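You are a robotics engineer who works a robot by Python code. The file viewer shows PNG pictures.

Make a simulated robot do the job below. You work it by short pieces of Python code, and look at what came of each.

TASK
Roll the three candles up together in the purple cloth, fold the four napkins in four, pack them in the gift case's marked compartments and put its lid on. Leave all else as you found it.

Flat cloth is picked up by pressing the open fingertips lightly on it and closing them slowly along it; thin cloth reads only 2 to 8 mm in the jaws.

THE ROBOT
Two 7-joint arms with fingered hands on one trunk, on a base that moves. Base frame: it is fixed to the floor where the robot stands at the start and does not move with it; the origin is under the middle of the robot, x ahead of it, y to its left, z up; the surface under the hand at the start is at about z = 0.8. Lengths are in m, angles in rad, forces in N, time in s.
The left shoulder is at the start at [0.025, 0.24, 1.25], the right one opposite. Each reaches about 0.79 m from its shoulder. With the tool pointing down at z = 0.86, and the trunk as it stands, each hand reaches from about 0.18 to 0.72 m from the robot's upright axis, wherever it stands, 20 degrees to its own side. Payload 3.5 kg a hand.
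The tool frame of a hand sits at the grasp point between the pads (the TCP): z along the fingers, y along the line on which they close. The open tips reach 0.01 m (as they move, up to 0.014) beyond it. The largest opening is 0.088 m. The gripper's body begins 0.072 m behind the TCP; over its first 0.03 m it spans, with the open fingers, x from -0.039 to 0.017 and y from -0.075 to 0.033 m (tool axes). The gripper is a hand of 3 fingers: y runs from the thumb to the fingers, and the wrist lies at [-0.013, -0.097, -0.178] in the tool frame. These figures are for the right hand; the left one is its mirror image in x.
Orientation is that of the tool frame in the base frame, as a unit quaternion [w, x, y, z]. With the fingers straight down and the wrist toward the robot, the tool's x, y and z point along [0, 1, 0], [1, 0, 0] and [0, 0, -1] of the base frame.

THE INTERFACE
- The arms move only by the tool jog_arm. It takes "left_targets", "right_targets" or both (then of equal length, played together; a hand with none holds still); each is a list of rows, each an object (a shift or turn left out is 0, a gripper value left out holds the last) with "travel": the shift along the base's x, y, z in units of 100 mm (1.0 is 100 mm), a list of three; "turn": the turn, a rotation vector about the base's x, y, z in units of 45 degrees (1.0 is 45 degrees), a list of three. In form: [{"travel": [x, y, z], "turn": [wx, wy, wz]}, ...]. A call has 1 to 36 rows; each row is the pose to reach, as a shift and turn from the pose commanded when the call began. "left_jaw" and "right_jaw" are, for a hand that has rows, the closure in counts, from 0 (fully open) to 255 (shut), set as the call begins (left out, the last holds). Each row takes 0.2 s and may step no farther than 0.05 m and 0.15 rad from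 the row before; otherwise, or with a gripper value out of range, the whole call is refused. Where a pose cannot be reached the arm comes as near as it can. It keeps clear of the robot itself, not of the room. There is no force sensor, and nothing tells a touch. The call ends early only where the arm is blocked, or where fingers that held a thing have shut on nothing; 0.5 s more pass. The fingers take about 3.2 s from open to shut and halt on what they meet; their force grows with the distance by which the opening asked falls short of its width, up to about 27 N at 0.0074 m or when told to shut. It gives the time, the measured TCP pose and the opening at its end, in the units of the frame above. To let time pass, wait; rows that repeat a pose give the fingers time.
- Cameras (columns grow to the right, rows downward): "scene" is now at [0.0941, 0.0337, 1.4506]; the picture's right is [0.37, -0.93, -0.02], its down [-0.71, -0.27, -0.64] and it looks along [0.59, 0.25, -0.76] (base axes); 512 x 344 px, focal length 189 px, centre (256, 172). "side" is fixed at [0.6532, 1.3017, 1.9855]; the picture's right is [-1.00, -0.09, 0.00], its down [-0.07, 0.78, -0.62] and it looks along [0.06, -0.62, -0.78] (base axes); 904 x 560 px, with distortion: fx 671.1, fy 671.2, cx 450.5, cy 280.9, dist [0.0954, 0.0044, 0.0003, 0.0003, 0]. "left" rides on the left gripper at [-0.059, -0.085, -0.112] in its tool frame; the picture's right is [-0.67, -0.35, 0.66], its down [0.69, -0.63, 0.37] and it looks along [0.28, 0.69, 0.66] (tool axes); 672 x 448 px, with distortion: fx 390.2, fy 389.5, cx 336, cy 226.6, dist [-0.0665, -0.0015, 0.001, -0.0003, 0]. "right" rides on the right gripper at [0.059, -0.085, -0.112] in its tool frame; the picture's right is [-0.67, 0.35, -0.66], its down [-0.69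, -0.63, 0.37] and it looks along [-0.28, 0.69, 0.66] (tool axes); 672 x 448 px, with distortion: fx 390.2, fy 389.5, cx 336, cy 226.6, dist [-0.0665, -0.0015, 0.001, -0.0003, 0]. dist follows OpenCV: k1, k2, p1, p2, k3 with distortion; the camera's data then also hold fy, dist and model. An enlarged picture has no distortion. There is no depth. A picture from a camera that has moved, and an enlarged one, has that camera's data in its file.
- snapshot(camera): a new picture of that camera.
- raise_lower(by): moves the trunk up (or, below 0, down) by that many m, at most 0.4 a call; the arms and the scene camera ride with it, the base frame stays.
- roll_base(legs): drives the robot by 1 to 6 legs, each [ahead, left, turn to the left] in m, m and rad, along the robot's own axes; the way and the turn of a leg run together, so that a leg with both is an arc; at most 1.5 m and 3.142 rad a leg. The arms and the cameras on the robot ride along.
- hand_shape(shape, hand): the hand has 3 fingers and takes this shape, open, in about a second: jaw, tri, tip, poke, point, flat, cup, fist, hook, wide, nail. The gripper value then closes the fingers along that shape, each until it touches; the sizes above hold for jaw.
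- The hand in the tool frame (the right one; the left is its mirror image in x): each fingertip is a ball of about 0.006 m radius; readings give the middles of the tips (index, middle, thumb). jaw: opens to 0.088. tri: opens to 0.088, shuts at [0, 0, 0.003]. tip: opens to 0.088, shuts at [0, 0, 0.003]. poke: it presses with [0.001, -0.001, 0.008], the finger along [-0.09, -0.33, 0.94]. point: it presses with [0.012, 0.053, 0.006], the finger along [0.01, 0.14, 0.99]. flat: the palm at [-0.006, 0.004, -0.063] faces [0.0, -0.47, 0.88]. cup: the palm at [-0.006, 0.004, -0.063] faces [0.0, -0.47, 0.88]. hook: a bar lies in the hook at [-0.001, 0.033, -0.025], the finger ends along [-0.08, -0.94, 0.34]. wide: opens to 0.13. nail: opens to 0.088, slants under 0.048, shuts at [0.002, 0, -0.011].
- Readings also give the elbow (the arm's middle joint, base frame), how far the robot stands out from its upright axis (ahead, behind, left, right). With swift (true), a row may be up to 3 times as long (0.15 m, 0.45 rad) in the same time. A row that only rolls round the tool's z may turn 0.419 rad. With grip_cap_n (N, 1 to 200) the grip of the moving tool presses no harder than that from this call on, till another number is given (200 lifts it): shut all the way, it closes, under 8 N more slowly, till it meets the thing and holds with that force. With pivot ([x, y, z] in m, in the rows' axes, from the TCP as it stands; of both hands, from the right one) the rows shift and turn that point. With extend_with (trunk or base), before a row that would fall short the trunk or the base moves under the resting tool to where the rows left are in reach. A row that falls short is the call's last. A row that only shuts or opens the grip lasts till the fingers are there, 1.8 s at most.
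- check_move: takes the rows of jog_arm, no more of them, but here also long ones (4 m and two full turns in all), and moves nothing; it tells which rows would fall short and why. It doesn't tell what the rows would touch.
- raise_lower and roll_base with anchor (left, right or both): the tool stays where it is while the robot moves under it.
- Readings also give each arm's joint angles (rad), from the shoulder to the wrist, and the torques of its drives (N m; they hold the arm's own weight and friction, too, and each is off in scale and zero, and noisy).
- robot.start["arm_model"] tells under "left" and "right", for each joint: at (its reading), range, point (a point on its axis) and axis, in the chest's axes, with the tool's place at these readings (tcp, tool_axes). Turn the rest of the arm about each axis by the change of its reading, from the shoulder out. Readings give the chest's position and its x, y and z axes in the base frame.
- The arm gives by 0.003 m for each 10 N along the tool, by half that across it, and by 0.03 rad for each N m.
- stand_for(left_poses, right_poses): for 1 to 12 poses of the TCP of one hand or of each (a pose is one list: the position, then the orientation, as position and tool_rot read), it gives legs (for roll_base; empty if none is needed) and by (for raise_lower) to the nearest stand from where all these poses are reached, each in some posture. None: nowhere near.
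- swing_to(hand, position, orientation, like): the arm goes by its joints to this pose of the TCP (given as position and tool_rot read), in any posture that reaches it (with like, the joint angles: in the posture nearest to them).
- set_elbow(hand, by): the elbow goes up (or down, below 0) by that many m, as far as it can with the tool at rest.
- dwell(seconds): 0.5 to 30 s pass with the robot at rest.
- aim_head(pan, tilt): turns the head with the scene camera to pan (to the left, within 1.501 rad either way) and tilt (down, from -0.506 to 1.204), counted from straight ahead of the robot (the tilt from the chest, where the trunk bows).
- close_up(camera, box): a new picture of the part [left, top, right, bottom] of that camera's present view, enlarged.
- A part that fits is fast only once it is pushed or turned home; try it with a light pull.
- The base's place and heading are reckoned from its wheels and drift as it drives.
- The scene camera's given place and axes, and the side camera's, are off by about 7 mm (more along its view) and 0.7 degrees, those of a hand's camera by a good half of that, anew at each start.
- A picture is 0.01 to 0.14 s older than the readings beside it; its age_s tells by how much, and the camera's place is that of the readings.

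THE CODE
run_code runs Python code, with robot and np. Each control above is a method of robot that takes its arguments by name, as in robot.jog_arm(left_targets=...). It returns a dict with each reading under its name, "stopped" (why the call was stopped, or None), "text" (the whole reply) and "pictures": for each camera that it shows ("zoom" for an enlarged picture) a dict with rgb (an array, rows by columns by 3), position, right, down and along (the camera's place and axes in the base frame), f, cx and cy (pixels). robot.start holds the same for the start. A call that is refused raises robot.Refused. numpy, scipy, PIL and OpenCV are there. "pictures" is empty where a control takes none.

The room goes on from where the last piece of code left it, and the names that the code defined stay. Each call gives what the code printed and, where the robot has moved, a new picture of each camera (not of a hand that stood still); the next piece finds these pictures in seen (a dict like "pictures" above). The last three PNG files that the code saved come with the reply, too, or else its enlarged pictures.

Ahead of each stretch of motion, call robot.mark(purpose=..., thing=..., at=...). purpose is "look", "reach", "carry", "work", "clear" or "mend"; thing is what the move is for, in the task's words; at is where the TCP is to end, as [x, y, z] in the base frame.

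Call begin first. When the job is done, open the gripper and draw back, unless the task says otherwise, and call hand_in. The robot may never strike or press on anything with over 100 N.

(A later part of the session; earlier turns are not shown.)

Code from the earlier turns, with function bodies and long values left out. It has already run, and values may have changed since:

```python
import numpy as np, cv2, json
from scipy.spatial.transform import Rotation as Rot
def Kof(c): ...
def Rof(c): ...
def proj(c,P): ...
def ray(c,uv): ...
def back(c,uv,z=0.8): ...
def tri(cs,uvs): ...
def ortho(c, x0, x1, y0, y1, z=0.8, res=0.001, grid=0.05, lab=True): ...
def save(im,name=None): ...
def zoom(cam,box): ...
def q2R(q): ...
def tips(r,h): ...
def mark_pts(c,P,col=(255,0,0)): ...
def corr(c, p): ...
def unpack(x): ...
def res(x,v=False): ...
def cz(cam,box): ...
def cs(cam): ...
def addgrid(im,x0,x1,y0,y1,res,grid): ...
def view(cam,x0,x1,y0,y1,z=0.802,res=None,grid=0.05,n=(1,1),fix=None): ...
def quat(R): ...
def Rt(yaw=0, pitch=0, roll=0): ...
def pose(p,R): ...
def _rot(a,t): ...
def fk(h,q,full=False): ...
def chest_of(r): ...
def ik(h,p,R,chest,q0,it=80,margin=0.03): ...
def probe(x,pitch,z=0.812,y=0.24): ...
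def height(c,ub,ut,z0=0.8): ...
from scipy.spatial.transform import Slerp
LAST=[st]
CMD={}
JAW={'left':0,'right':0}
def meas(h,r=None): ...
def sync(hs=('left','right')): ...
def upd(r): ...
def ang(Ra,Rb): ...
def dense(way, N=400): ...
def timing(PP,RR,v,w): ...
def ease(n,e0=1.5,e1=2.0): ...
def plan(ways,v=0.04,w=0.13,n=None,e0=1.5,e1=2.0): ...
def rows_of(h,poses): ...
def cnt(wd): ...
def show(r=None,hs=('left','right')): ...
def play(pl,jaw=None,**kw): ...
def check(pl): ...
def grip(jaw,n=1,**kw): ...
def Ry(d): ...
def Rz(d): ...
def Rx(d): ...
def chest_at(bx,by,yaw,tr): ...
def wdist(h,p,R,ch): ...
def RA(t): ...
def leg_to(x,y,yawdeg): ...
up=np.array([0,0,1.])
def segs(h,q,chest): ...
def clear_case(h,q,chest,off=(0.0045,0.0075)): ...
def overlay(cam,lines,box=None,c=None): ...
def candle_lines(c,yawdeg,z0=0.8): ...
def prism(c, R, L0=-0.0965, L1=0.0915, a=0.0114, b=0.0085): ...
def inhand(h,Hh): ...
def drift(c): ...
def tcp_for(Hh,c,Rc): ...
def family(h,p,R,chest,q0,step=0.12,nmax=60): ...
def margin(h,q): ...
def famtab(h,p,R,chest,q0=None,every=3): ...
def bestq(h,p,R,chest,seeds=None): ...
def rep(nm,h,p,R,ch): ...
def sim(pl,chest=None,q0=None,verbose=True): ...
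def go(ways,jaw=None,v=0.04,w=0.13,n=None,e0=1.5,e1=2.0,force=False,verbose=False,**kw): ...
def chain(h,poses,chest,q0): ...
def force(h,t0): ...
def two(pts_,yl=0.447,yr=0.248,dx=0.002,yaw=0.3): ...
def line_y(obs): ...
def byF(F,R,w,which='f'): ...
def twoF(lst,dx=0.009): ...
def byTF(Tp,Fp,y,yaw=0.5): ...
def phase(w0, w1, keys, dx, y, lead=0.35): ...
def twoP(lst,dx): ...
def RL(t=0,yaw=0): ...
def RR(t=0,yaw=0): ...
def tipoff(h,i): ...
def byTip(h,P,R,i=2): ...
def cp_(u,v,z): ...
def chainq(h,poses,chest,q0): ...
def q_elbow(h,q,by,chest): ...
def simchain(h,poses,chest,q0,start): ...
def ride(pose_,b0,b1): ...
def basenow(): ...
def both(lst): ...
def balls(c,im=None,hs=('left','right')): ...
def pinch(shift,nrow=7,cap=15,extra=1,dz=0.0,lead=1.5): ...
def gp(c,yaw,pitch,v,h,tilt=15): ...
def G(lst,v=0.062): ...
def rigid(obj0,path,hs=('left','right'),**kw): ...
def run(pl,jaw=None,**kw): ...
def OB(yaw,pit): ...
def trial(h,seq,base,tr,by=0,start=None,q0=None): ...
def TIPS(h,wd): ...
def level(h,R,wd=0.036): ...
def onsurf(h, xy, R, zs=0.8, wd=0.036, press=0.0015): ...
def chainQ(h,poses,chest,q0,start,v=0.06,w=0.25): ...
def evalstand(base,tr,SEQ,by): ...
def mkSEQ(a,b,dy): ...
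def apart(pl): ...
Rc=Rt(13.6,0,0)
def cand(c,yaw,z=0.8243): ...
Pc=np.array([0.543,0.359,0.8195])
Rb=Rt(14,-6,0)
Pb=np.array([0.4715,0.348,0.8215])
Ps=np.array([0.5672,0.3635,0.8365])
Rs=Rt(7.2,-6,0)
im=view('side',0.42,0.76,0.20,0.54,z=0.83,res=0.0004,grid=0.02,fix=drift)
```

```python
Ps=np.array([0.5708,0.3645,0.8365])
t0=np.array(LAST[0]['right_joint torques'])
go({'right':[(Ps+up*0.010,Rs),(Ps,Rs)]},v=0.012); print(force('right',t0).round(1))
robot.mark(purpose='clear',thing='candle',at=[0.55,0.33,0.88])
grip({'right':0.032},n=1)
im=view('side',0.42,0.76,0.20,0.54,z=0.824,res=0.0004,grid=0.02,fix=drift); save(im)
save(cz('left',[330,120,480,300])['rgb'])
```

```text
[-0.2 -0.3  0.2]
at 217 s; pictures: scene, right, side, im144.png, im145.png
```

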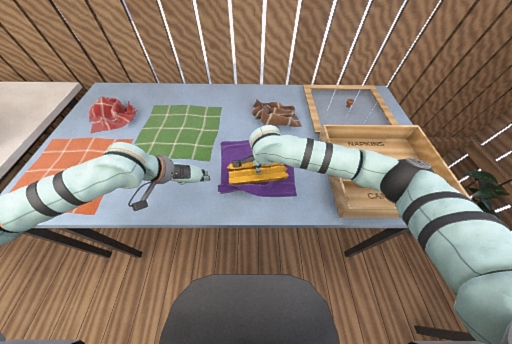

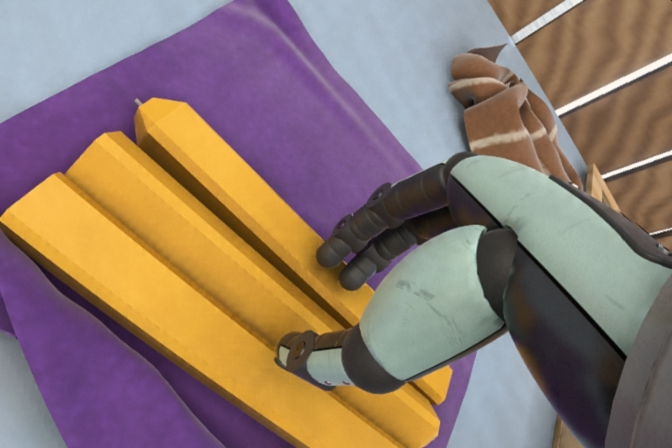

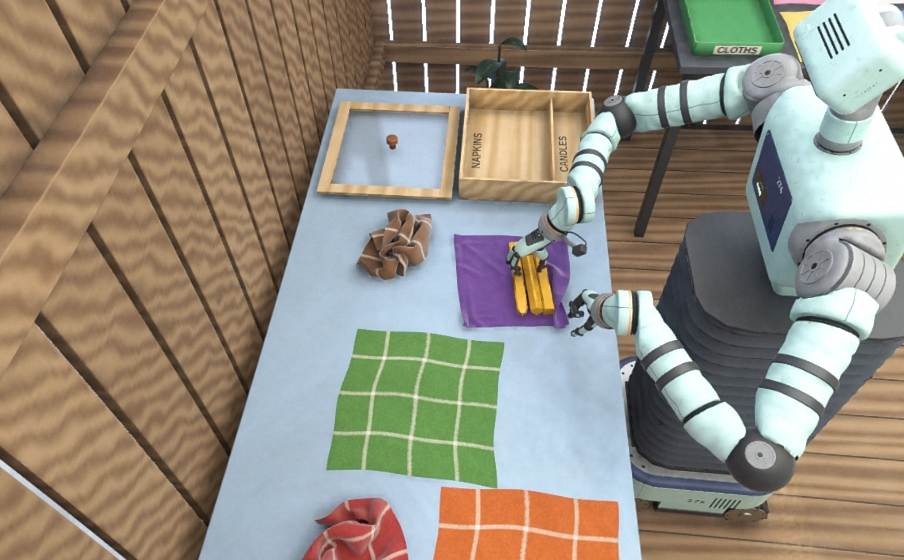

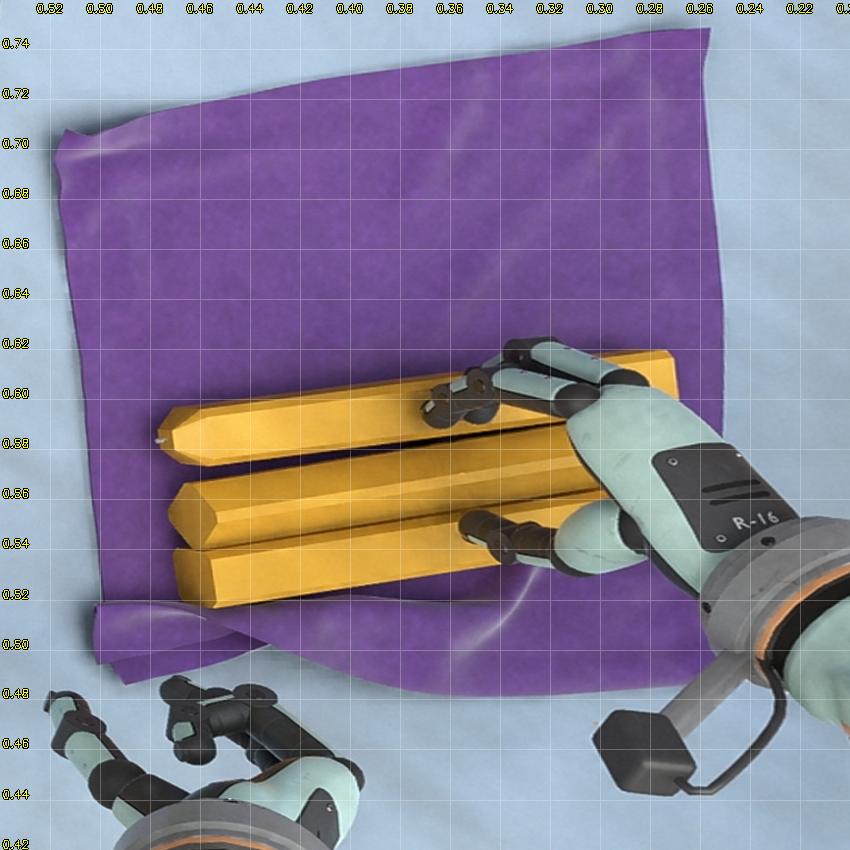

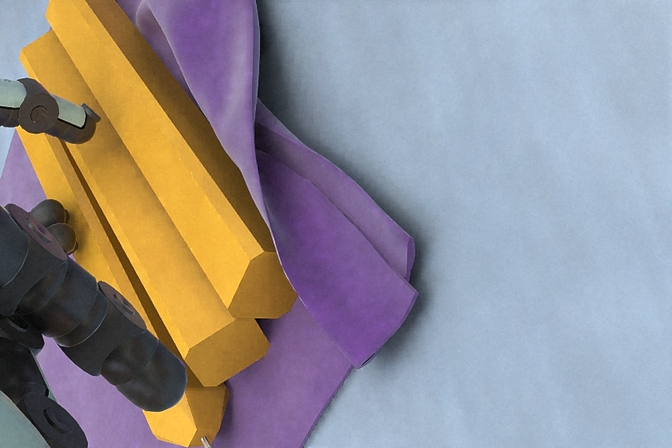

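```python
save(cz('left',[375,190,455,275])['rgb'])
save(cz('side',[545,305,580,335])['rgb'])
save(cz('scene',[212,178,252,202])['rgb'])
```

```text
at 217 s; pictures: im146.png, im147.png, im148.png
```

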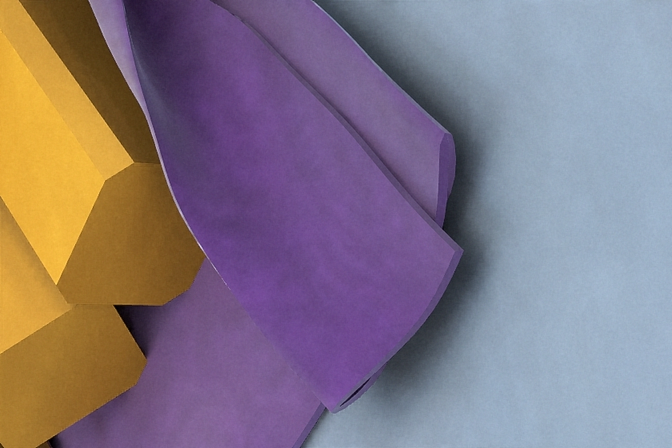

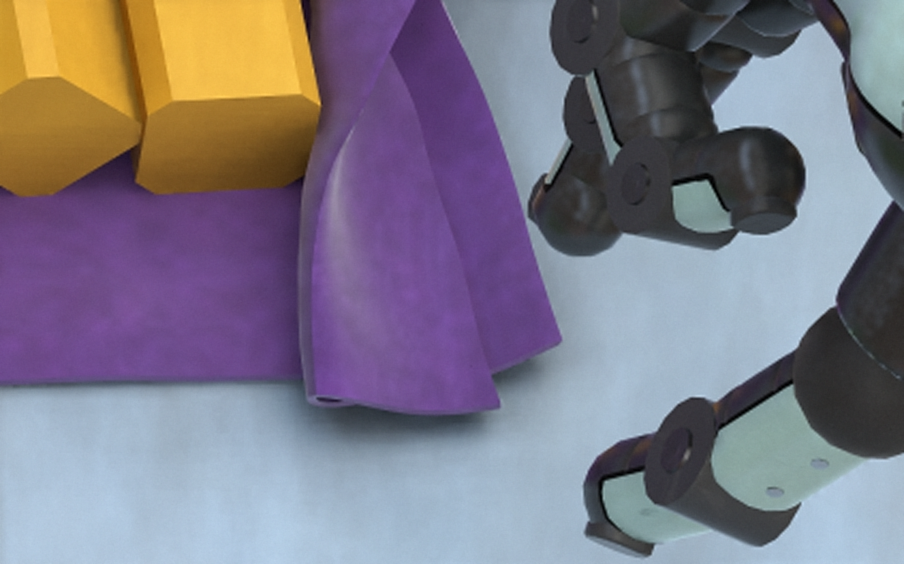

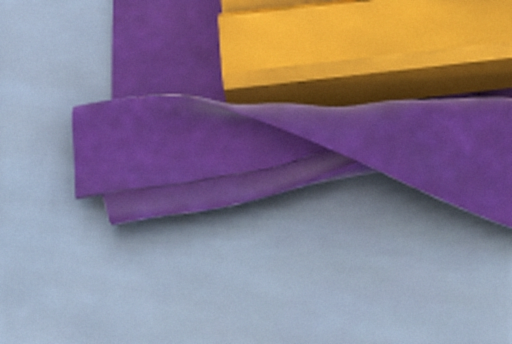

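```python
a=cz('left',[375,190,455,275]); b=drift(cz('side',[545,305,580,335])); c=cz('scene',[212,178,252,202])
for nm,u in [('free',[(463,253),(500,408),(76,197)]),('crease',[(335,412),(312,403),(73,105)]),('fold',[(452,135),(562,344),(112,223)])]:
    print(nm,tri([a,b,c],u)[0].round(4),tri([a,c],[u[0],u[2]])[0].round(4),np.round(tri([a,b,c],u)[1],4))
print(back(c,(113,60),0.802), back(c,(345,155),0.808))
save(cz('scene',[240,170,305,210])['rgb'])
```

```text
free [0.4905 0.4894 0.8048] [0.4899 0.4901 0.8046] [0.0009 0.0016 0.0008]
crease [0.5152 0.4926 0.8083] [0.5141 0.4932 0.8089] [0.0008 0.0013 0.001 ]
fold [0.4825 0.4792 0.8059] [0.4821 0.4799 0.8056] [0.001  0.0015 0.0007]
[[0.5326 0.4862 0.802 ]] [[0.502  0.4225 0.808 ]]
at 217 s; pictures: im149.png
```

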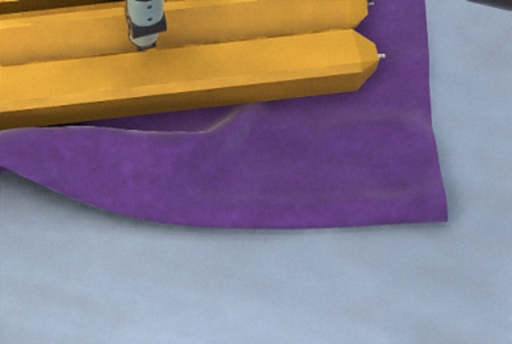

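```python
def mk2(a,b,dy):
  return {'left':[[([0.49,0.47,0.85],RL(-15,7+dy)),([0.495,0.465,0.812],RL(-15,7+dy)),([0.43,0.46,0.81],RL(a,7+dy)),([0.45,0.465,0.86],RL(a+8,7+dy)),([0.51,0.47,0.895],RL((a+b)/2,7+dy)),([0.57,0.475,0.866],RL(b,7+dy))],
             [([0.68,0.49,0.87],RL(-15,7+dy)),([0.70,0.485,0.81],RL(-15,7+dy)),([0.61,0.48,0.91],RL(-35,7+dy)),([0.53,0.47,0.87],RL(-55,7+dy))]],
     'right':[[([0.53,0.28,0.87],RR(-15,7-dy-15)),([0.515,0.26,0.81],RR(-15,7-dy)),([0.515,0.26,0.85],RR(-15,7-dy)),([0.465,0.26,0.84],RR(a,7-dy)),([0.465,0.26,0.81],RR(a,7-dy)),([0.48,0.26,0.86],RR(a+8,7-dy)),([0.54,0.265,0.895],RR((a+b)/2,7-dy)),([0.595,0.27,0.866],RR(b,7-dy))],
              [([0.72,0.28,0.87],RR(-15,7-dy)),([0.735,0.275,0.81],RR(-15,7-dy)),([0.64,0.27,0.91],RR(-35,7-dy)),([0.555,0.255,0.87],RR(-55,7-dy))]]}
for a_,b_,dy in [(-28,8,0),(-28,8,8),(-22,8,8),(-22,8,15)]:
  for by in [0,-0.05]:
    print(a_,b_,dy,by,evalstand(basenow(),-0.09,mk2(a_,b_,dy),{'left':0,'right':by}))
for base in [(0.04,0.32,4),(0.04,0.30,7),(0.05,0.33,0.5),(0.05,0.30,3)]:
  for tr in [-0.09,-0.115]:
    print(base,tr,evalstand(base,tr,mk2(-25,8,6),{'left':0,'right':0}))
```

```text
-28 8 0 0 (np.float64(-0.21398743335015197), {'left': ['0.24(q4,0.18)', '0.33(q4,0.18)'], 'right': ['0.30(q5,0.14)', '-0.21(q4,0.01)']})
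-28 8 0 -0.05 (np.float64(-0.21398676683252288), {'left': ['0.24(q4,0.18)', '0.33(q4,0.18)'], 'right': ['0.34(q4,0.12)', '-0.21(q4,0.01)']})
-28 8 8 0 (np.float64(0.21225190132192662), {'left': ['0.21(q4,0.18)', '0.32(q4,0.18)'], 'right': ['0.28(q4,0.13)', '0.22(q4,0.12)']})
-28 8 8 -0.05 (np.float64(0.21225190132192662), {'left': ['0.21(q4,0.18)', '0.32(q4,0.18)'], 'right': ['0.29(q4,0.12)', '0.30(q4,0.12)']})
-22 8 8 0 (np.float64(0.22704083277545958), {'left': ['0.26(q4,0.18)', '0.32(q4,0.18)'], 'right': ['0.32(q4,0.14)', '0.23(q4,0.12)']})
-22 8 8 -0.05 (np.float64(0.2551442874267109), {'left': ['0.26(q4,0.18)', '0.32(q4,0.18)'], 'right': ['0.33(q4,0.12)', '0.30(q4,0.12)']})
-22 8 15 0 (np.float64(0.23011186681460805), {'left': ['0.23(q4,0.18)', '0.32(q4,0.17)'], 'right': ['0.31(q4,0.14)', '0.26(q4,0.13)']})
-22 8 15 -0.05 (np.float64(0.23011186681460805), {'left': ['0.23(q4,0.18)', '0.32(q4,0.17)'], 'right': ['0.32(q4,0.12)', '0.38(q4,0.12)']})
(0.04, 0.32, 4) -0.09 (np.float64(-0.22307347369411332), {'left': ['0.33(q4,0.18)', '0.41(q4,0.18)'], 'right': ['0.36(q4,0.13)', '-0.22(q4,0.01)']})
(0.04, 0.32, 4) -0.115 (np.float64(0.24201996293220285), {'left': ['0.24(q4,0.18)', '0.31(q4,0.18)'], 'right': ['0.28(q4,0.13)', '0.34(q4,0.12)']})
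(0.04, 0.3, 7) -0.09 (np.float64(-0.00394149312258873), {'left': ['0.34(q4,0.18)', '0.37(q4,0.18)'], 'right': ['0.37(q4,0.14)', '-0.00(q4,0.12)']})
(0.04, 0.3, 7) -0.115 (np.float64(0.26728482470905535), {'left': ['0.27(q4,0.18)', '0.35(q4,0.18)'], 'right': ['0.28(q4,0.13)', '0.34(q4,0.12)']})
(0.05, 0.33, 0.5) -0.09 (np.float64(-0.02001773395857351), {'left': ['0.25(q4,0.18)', '0.33(q4,0.18)'], 'right': ['0.37(q4,0.14)', '-0.02(q4,0.12)']})
(0.05, 0.33, 0.5) -0.115 (np.float64(0.16378975035036358), {'left': ['0.16(q4,0.18)', '0.23(q4,0.18)'], 'right': ['0.28(q4,0.13)', '0.25(q4,0.12)']})
(0.05, 0.3, 3) -0.09 (np.float64(-0.009790329759776518), {'left': ['0.28(q4,0.18)', '0.36(q4,0.18)'], 'right': ['0.37(q4,0.13)', '-0.01(q4,0.12)']})
(0.05, 0.3, 3) -0.115 (np.float64(0.19769178060413228), {'left': ['0.20(q4,0.18)', '0.26(q4,0.18)'], 'right': ['0.28(q4,0.13)', '0.35(q4,0.12)']})
at 217 s; pictures: none, as the robot has not moved
```

```python
Rd=Rz(12)@Rx(-20)@RL(-15,0)
print(LAST[0]['left_fingertips'])
tp=np.array([0.0003,-0.0217,0.0022])
def byT(P,R): return (np.array(P)-R@tp,R)
Pd=np.array([0.4945,0.4868,0.8073])
Rr0=RR(-25,-1)
ways={'left':[byT(Pd+[-0.004,0.015,0.045],Rd),byT(Pd+up*0.012,Rd)],
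      'right':[([0.565,0.355,0.865],Rs),([0.52,0.28,0.88],Rt(45,8)),([0.485,0.26,0.855],Rr0)]}
pl=plan(ways); sim(pl); print(apart(pl))
robot.mark(purpose='reach',thing='purple cloth',at=[float(v) for v in byT(Pd,Rd)[0]])
run(pl,{'right':0.036}); show()
save(overlay('left',[Pd-up*0.006,Pd,[0.490,0.490,0.805]],box=[300,250,480,430]))
save(cz('right',[150,100,500,440])['rgb'])
```

```text
[[-0.0003, 0.0207, 0.003], [0.0071, -0.0036, -0.0389], [-0.0002, -0.0215, 0.0017]]
left OK rows 15 worst 0.0001 q [ 0.48  0.85 -0.7   1.97  1.4  -0.73 -0.51] elbow [0.235 0.815 0.967] arm to case/table [0.5  0.16] limit 4 0.28 step 0.04
right OK rows 15 worst 0.0002 q [ 1.04  1.15 -1.3   2.18  1.05 -0.7  -0.04] elbow [ 0.319 -0.093  1.101] arm to case/table [0.161 0.221] limit 4 0.34 step 0.18
arms apart 0.125
[0.095 0.116 0.138 0.164 0.18  0.179 0.176 0.17  0.164 0.159 0.154 0.149 0.146 0.144 0.144]
left OK rows 15 worst 0.0001 q [ 0.48  0.85 -0.7   1.97  1.4  -0.73 -0.51] elbow [0.235 0.815 0.967] arm to case/table [0.5  0.16] limit 4 0.28 step 0.04
right OK rows 15 worst 0.0002 q [ 1.04  1.15 -1.3   2.18  1.05 -0.7  -0.04] elbow [ 0.319 -0.093  1.101] arm to case/table [0.161 0.221] limit 4 0.34 step 0.18
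arms apart 0.125
left p [0.4979 0.4665 0.8287] err mm [ 0.1 -0.9  0.1] ang 0.1 w 0.032 elb [0.233, 0.815, 0.966] q [0.482, 0.846, -0.695, 1.977, 1.389, -0.738, -0.492]
right p [0.4844 0.2591 0.8555] err mm [-0.6 -0.9  0.5] ang 0.2 w 0.0346 elb [0.314, -0.094, 1.1] q [1.021, 1.159, -1.276, 2.189, 1.056, -0.712, -0.042]
t 219.9 base [0.0607, 0.3733, 0.009] chest [0.0717, 0.3729, 1.1604] [0.9917, 0.0099, -0.1285] trunk [-0.237, 0.217]
at 220 s; pictures: scene, right, left, side, im150.png, im151.png
```

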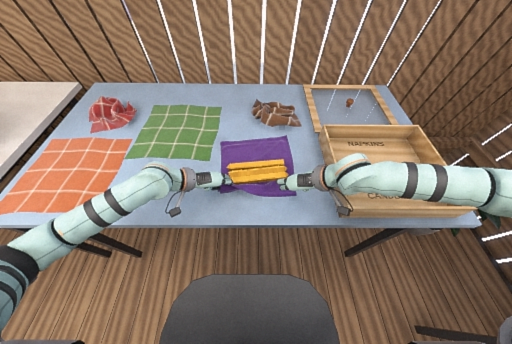

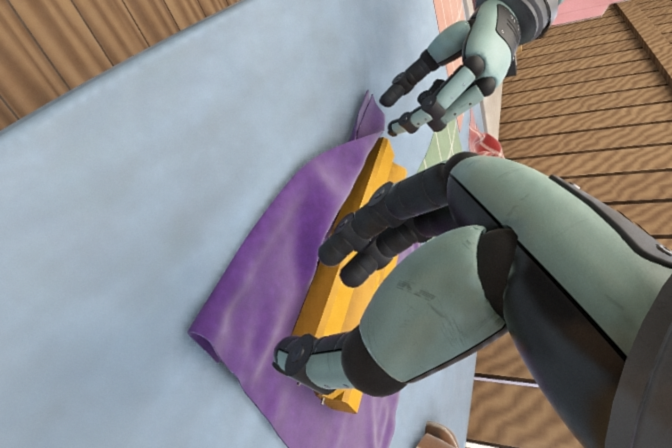

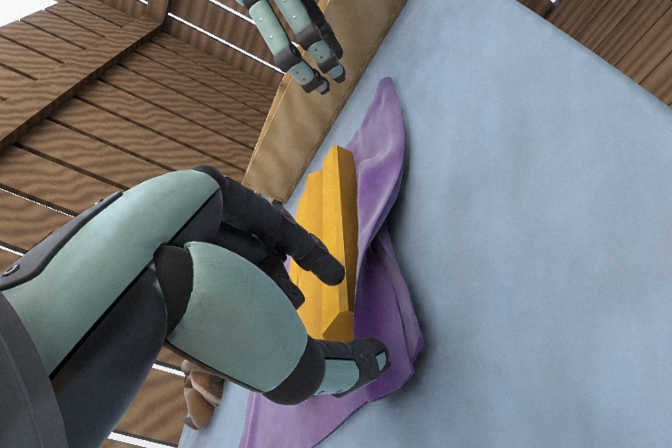

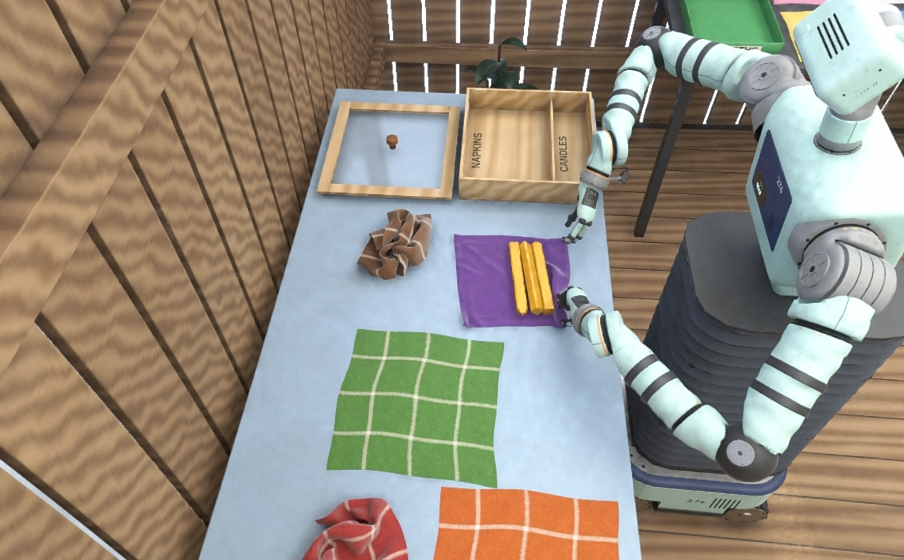

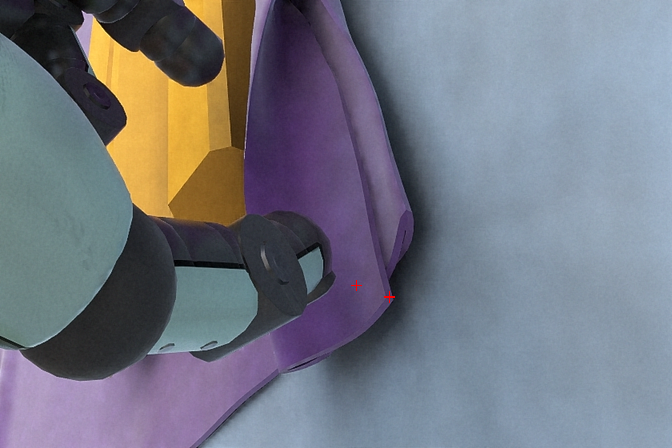

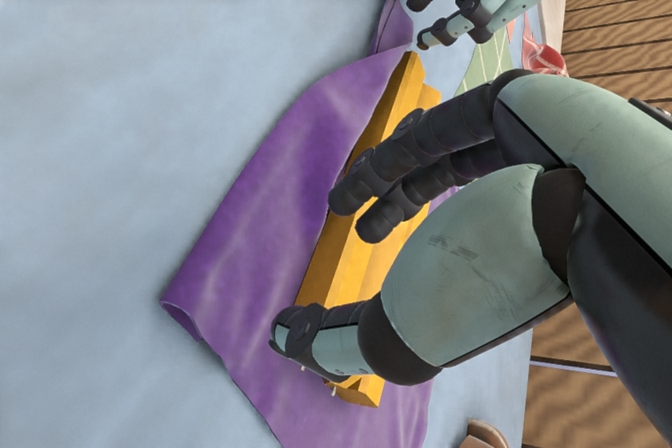

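```python
Pd=np.array([0.4922,0.4886,0.8062])
t0=np.array(LAST[0]['left_joint torques'])
go({'left':[byT(Pd+up*0.005,Rd),byT(Pd,Rd)]},v=0.008)
print(force('left',t0).round(1), tips(LAST[0],'left').round(4))
save(overlay('left',[Pd-up*0.006,[0.490,0.490,0.802]],box=[300,290,460,440]))
```

```text
[-0.3  1.1  0.9] [[0.4977 0.4562 0.8192]
 [0.4879 0.486  0.8538]
 [0.4931 0.4803 0.8103]]
at 221 s; pictures: scene, left, side, im152.png
```

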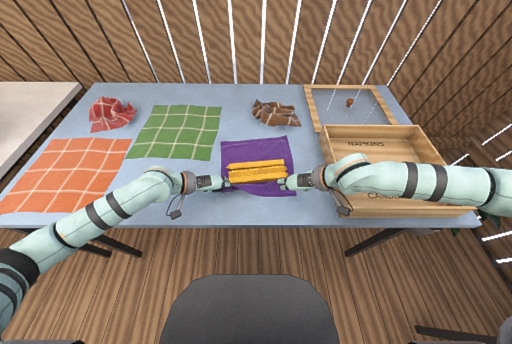

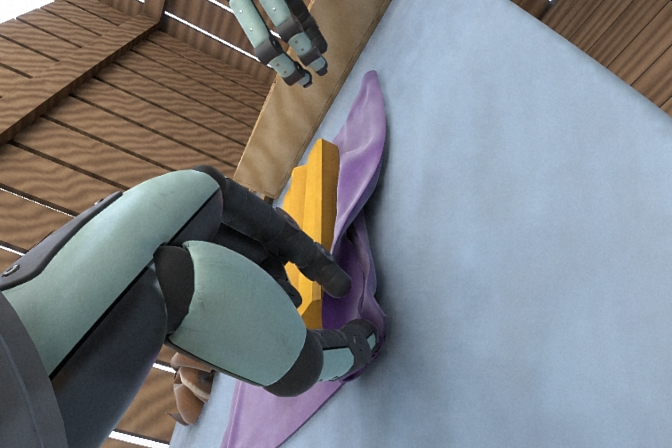

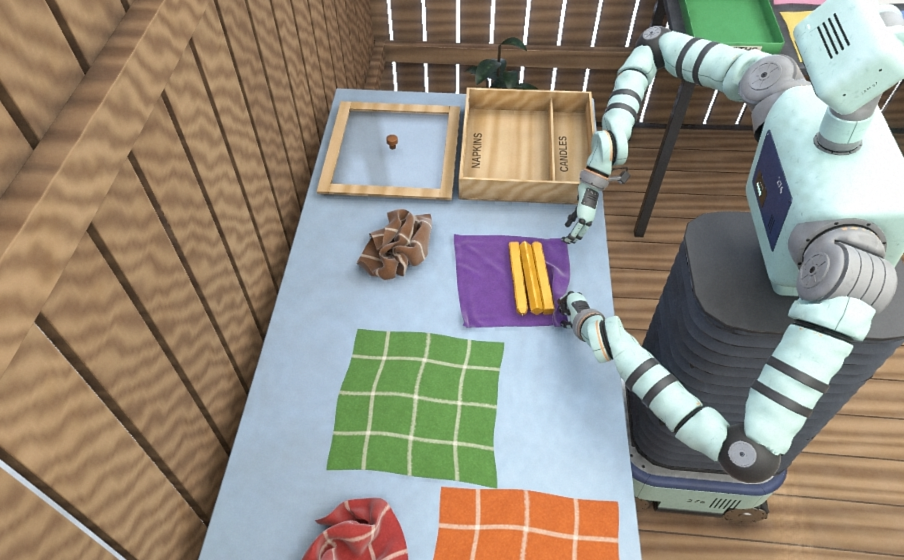

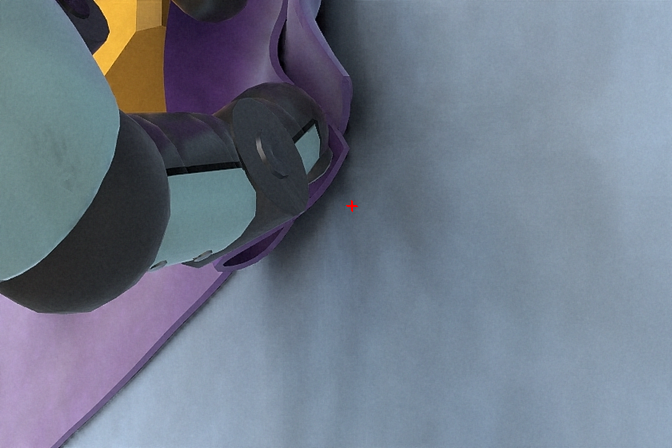

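```python
print(LAST[0]['left_fingertips'],LAST[0]['left_grip_width'],JAW); show(); print(LAST[0]['text'][:600])
```

```text
[[-0.001, 0.0134, 0.0007], [0.0069, -0.0041, -0.0419], [-0.0005, -0.0127, 0.0008]] 0.0248 {'left': 0.03, 'right': 0.036}
left p [0.4958 0.469  0.8155] err mm [ 0.3 -0.2 -0. ] ang 0.1 w 0.0248 elb [0.229, 0.815, 0.962] q [0.463, 0.84, -0.705, 1.953, 1.395, -0.712, -0.541]
right p [0.4848 0.2592 0.8553] err mm [-0.2 -0.8  0.3] ang 0.2 w 0.0346 elb [0.315, -0.094, 1.1] q [1.023, 1.159, -1.276, 2.187, 1.058, -0.712, -0.042]
t 221.2 base [0.0607, 0.3733, 0.009] chest [0.0718, 0.373, 1.1603] [0.9916, 0.0099, -0.1287] trunk [-0.237, 0.217]
clock: 221.2
left_position: [0.4958, 0.469, 0.8155]
left_tool_rot: [0.157, 0.969, 0.124, 0.146]
left_grip_width: 0.0248
left_shape: tip
left_fingertips: [[-0.001, 0.0134, 0.0007], [0.0069, -0.0041, -0.0419], [-0.0005, -0.0127, 0.0008]]
left_joint angles: [0.463, 0.84, -0.705, 1.953, 1.395, -0.712, -0.541]
left_joint torques: [5.2, 4.97, 6.16, 3.53, 0.09, 0.57, 0.0]
left_elbow: [0.229, 0.815, 0.962]
right_position: [0.4848, 0.2592, 0.8553]
right_tool_rot: [0.216, 0.01, 0.976, -0.001]
right_grip_width: 0.0346
right_shape: jaw
right_fingertips: [[0.0051, 0.0245, 0.0034], [-0.0101, 0.0237, 0.004],
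at 221 s; pictures: none, as the robot has not moved
```

```python
save(overlay('left',[[0.4821,0.4799,0.8056],[0.5141,0.4932,0.8089],[0.490,0.490,0.805]],box=[310,270,430,400]))
save(overlay('right',[[0.4821,0.4799,0.8056],[0.5141,0.4932,0.8089],[0.490,0.490,0.805]],box=[320,60,440,170]))
save(overlay('side',[[0.4821,0.4799,0.8056],[0.5141,0.4932,0.8089],[0.490,0.490,0.805]],c=drift(cz('side',[545,305,580,335]))))
```

```text
at 222 s; pictures: im153.png, im154.png, im155.png
```

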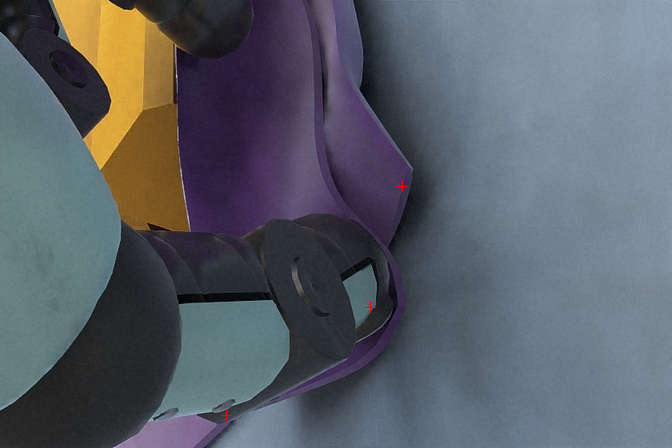

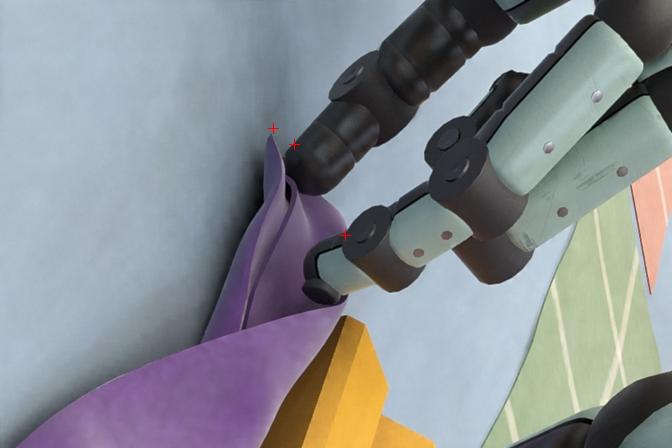

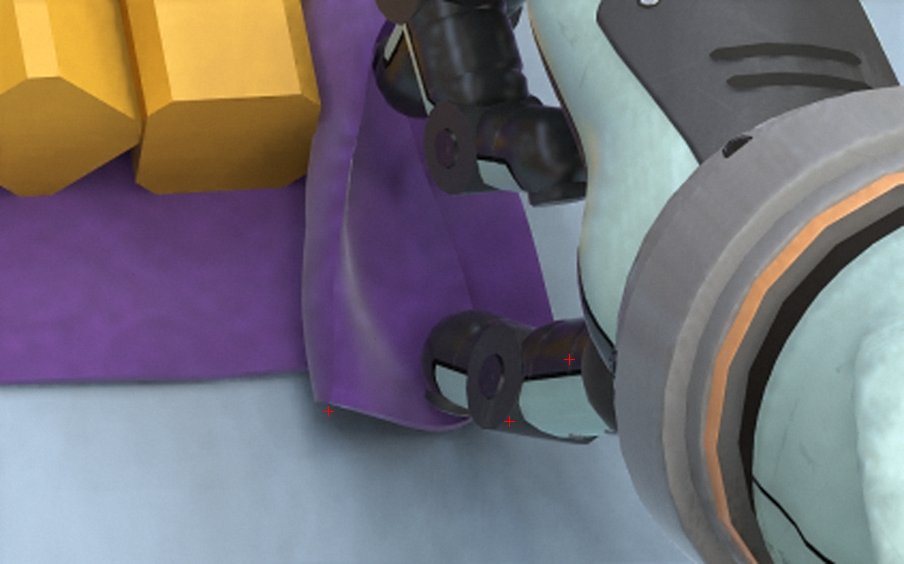

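```python
robot.mark(purpose='mend',thing='purple cloth',at=[0.435,0.456,0.815])
go({'left':[byT([0.462,0.484,0.8062],Rd)]},v=0.008)
print(force('left',t0).round(1), tips(LAST[0],'left').round(4))
save(cz('left',[280,200,480,440])['rgb'])
save(cz('right',[260,40,440,200])['rgb'])
```

```text
[4.1 1.8 6.9] [[0.4709 0.4442 0.8217]
 [0.4598 0.4799 0.8554]
 [0.4634 0.4857 0.8083]]
at 223 s; pictures: scene, left, side, im156.png, im157.png
```

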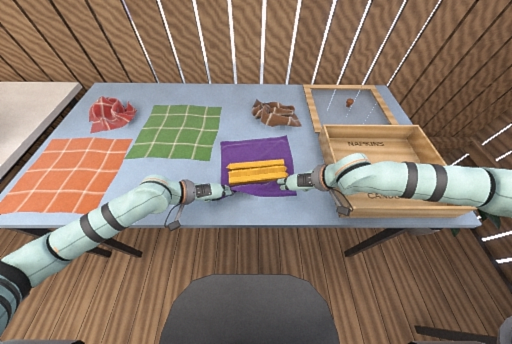

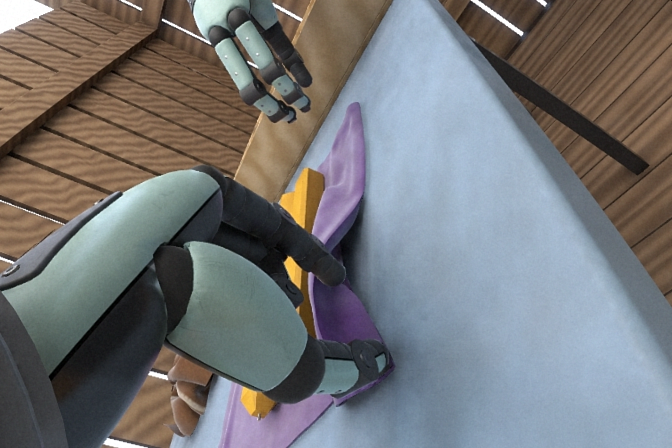

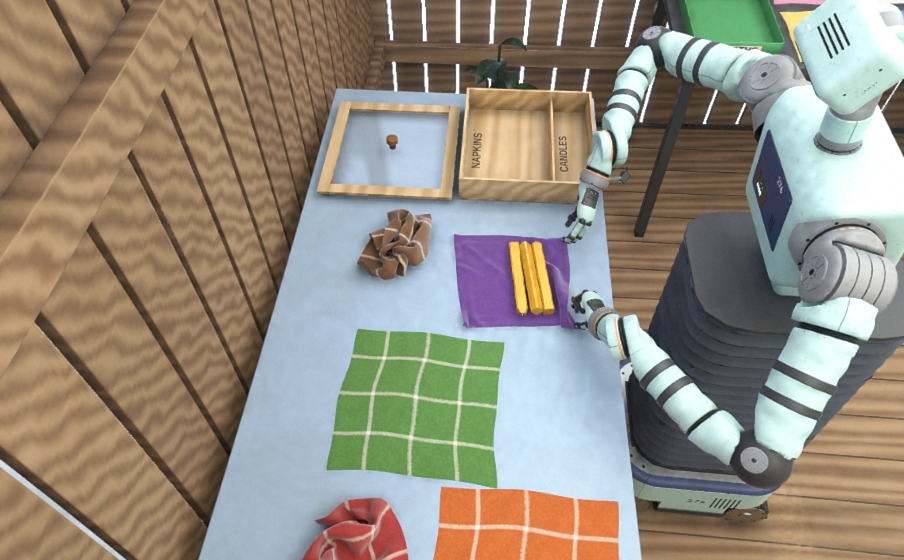

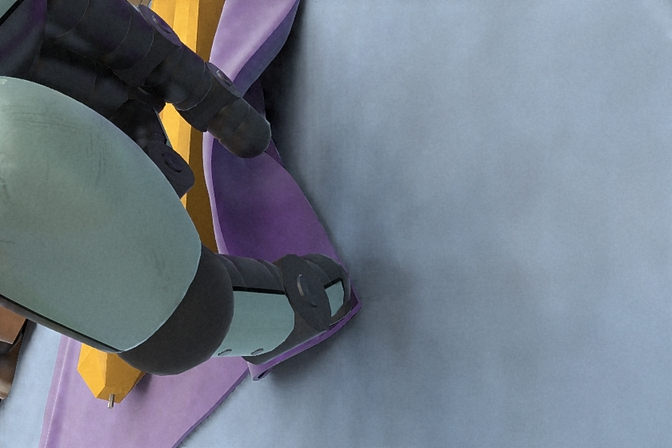

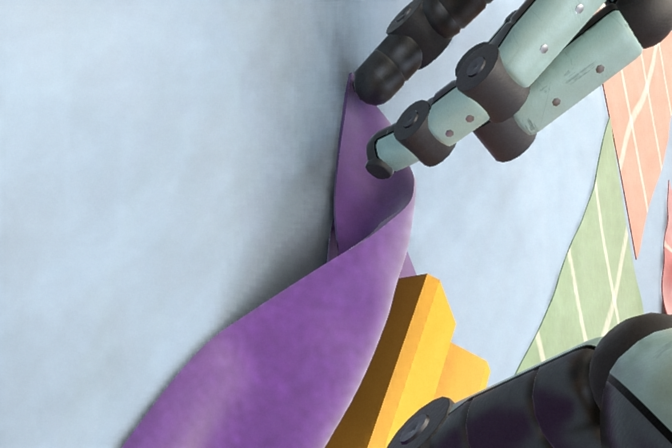

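```python
go({'left':[byT([0.455,0.483,0.8072],Rd),byT([0.431,0.477,0.8072],Rd)]},v=0.008)
print(force('left',t0).round(1), tips(LAST[0],'left').round(4))
save(cz('left',[280,200,480,440])['rgb'])
save(cz('scene',[200,160,310,220])['rgb'])
save(cz('side',[510,225,610,345])['rgb'])
```

```text
[3.9 0.3 4.7] [[0.4387 0.4368 0.8227]
 [0.4278 0.4726 0.8564]
 [0.431  0.4765 0.808 ]]
at 225 s; pictures: scene, left, side, im158.png, im159.png, im160.png
```

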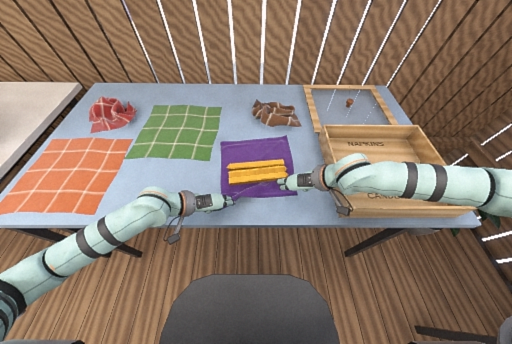

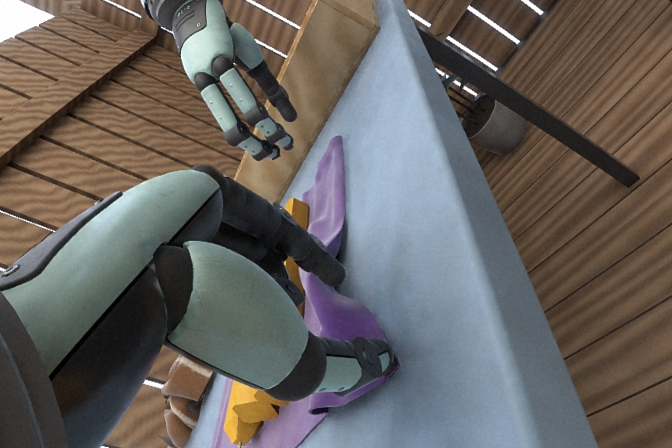

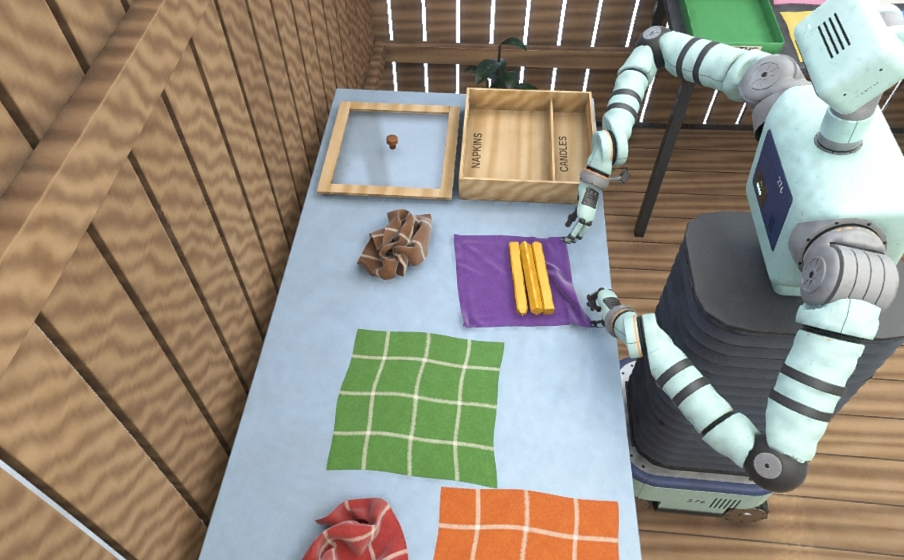

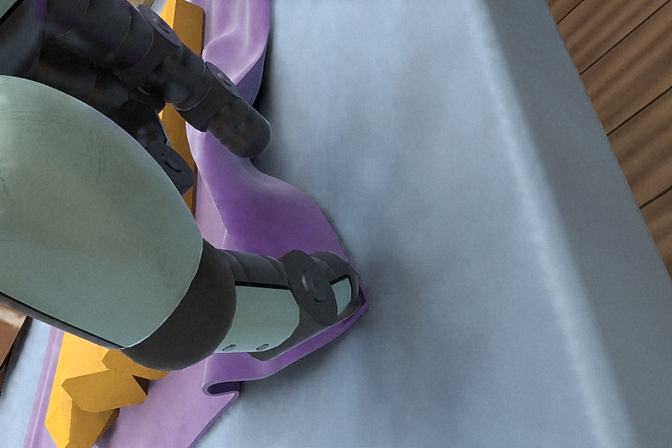

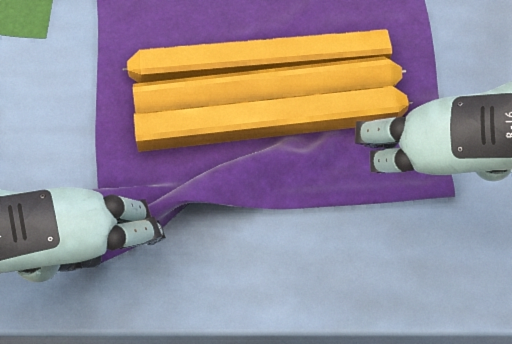

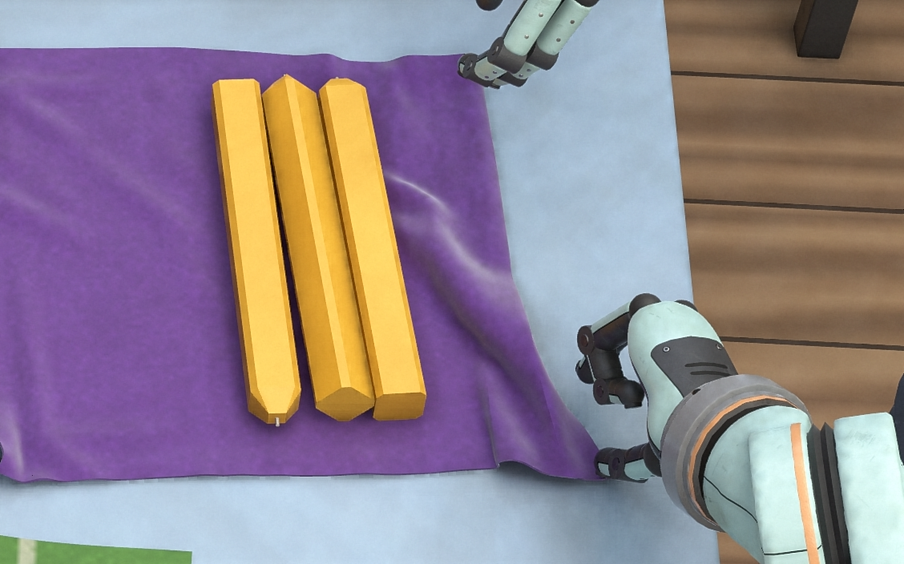

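```python
def TT(wd): return np.array([[0,wd/2+0.005,0.003],[0,-wd/2-0.0062,0.0025]])
def level2(R,wd=0.032):
    # turn about the horizontal axis across the closing line so both tips stand equally high
    d=(TT(wd)[0]-TT(wd)[1])@R.T; a=np.arctan2(d[2],np.hypot(d[0],d[1])); ax=np.cross([d[0],d[1],0],up); ax/=np.linalg.norm(ax)
    return Rot.from_rotvec(-a*ax).as_matrix()@R
Rp=level2(RL(-18,42)); print((TT(0.032)@Rp.T).round(4))
Pt=np.array([0.432,0.4755,0.8066])
mid=Slerp([0,1],Rot.from_matrix([Rd,Rp]))(0.5).as_matrix()
pl=plan({'left':[byT([0.4315,0.476,0.8075],mid),byT(Pt,Rp)]},w=0.12); sim(pl)
print((byT(Pt,Rp)[0]+TT(0.032)@Rp.T).round(4))
run(pl)
print(force('left',t0).round(1), tips(LAST[0],'left').round(4))
save(cz('left',[260,200,480,440])['rgb'])
```

```text
[[ 0.0148 -0.015  -0.0026]
 [-0.0143  0.017  -0.0026]]
left OK rows 7 worst 0.0002 q [ 0.27  0.42 -0.66  2.22  0.63 -1.64  0.45] elbow [0.18  0.715 0.881] arm to case/table [0.409 0.151] limit 4 0.28 step 0.21
[[0.4605 0.4437 0.8062]
 [0.4315 0.4757 0.8062]]
left OK rows 7 worst 0.0002 q [ 0.27  0.42 -0.66  2.22  0.63 -1.64  0.45] elbow [0.18  0.715 0.881] arm to case/table [0.409 0.151] limit 4 0.28 step 0.21
[4.1 7.2 5.1] [[0.4599 0.4422 0.8074]
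 [0.4398 0.4562 0.8515]
 [0.4311 0.4751 0.8076]]
at 227 s; pictures: scene, left, side, im161.png
```

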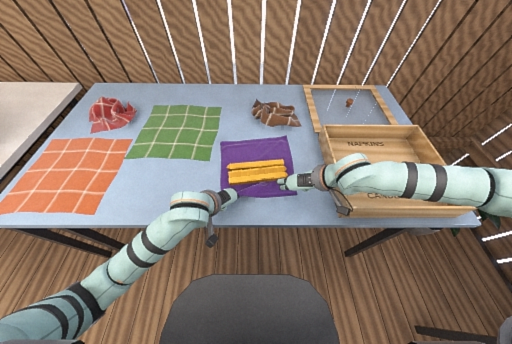

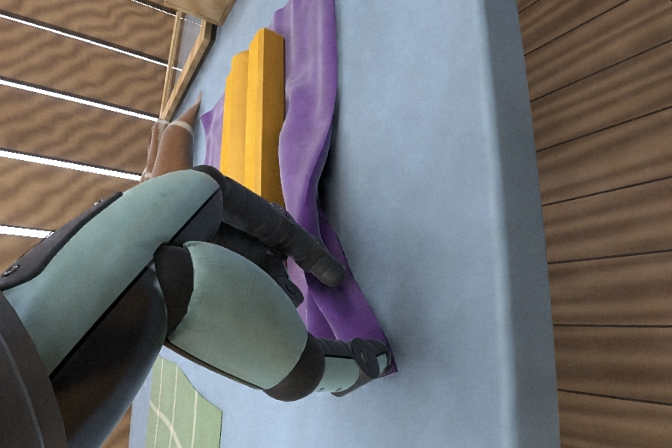

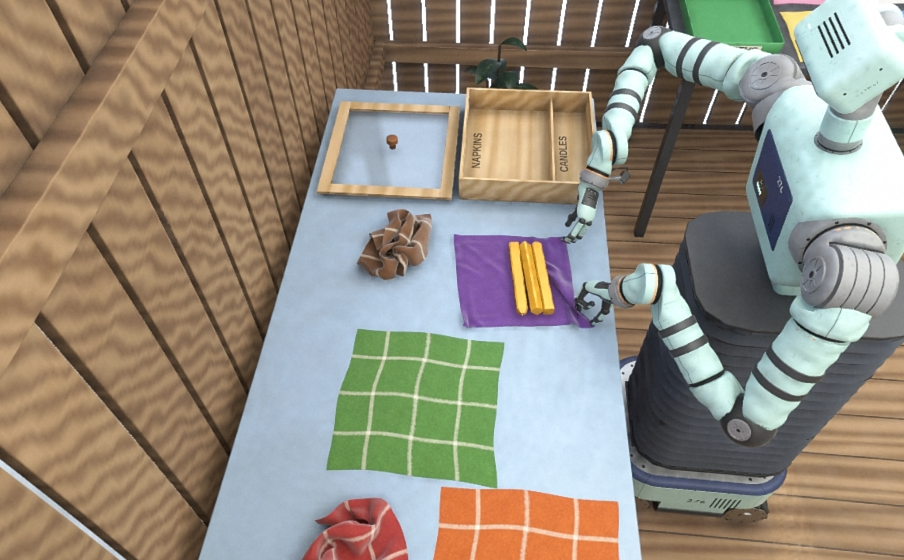

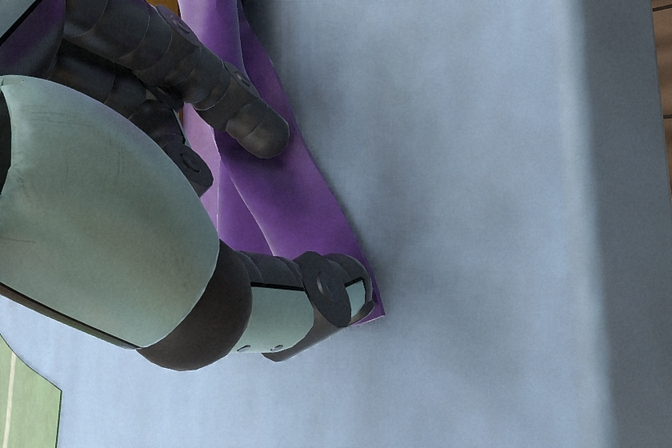

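```python
robot.mark(purpose='work',thing='purple cloth',at=[0.46,0.475,0.86])
pinch({'left':[0,0,0]},nrow=5,extra=0,dz=0.0004); print(LAST[0]['left_fingertips'])
p0=CMD['left'][0]
go({'left':[(p0+[-0.003,0.002,0.02],Rp),([0.45,0.472,0.85],RL(-18,30)),([0.462,0.478,0.868],RL(-15,20))]},v=0.02,verbose=True)
show()
save(cz('scene',[200,160,310,220])['rgb'])
save(cz('side',[510,225,610,345])['rgb'])
```

```text
[[-0.0011, 0.0064, 0.0038], [0.0072, -0.0019, -0.0491], [0.0001, -0.0051, 0.0025]]
left OK rows 6 worst 0.0001 q [ 0.45  0.63 -0.5   2.24  1.24 -1.63  0.16] elbow [0.236 0.765 0.928] arm to case/table [0.411 0.175] limit 4 0.22 step 0.17
left p [0.4614 0.4783 0.868 ] err mm [-0.6  0.3  0. ] ang 0.2 w 0.0 elb [0.233, 0.763, 0.923] q [0.443, 0.604, -0.49, 2.25, 1.239, -1.665, 0.162]
right p [0.4846 0.2588 0.8556] err mm [-0.4 -1.2  0.6] ang 0.2 w 0.0346 elb [0.314, -0.094, 1.1] q [1.021, 1.159, -1.276, 2.189, 1.056, -0.712, -0.04]
t 231.9 base [0.0607, 0.3733, 0.009] chest [0.0716, 0.3725, 1.1607] [0.9917, 0.0099, -0.1282] trunk [-0.237, 0.217]
at 232 s; pictures: scene, left, side, im162.png, im163.png
```

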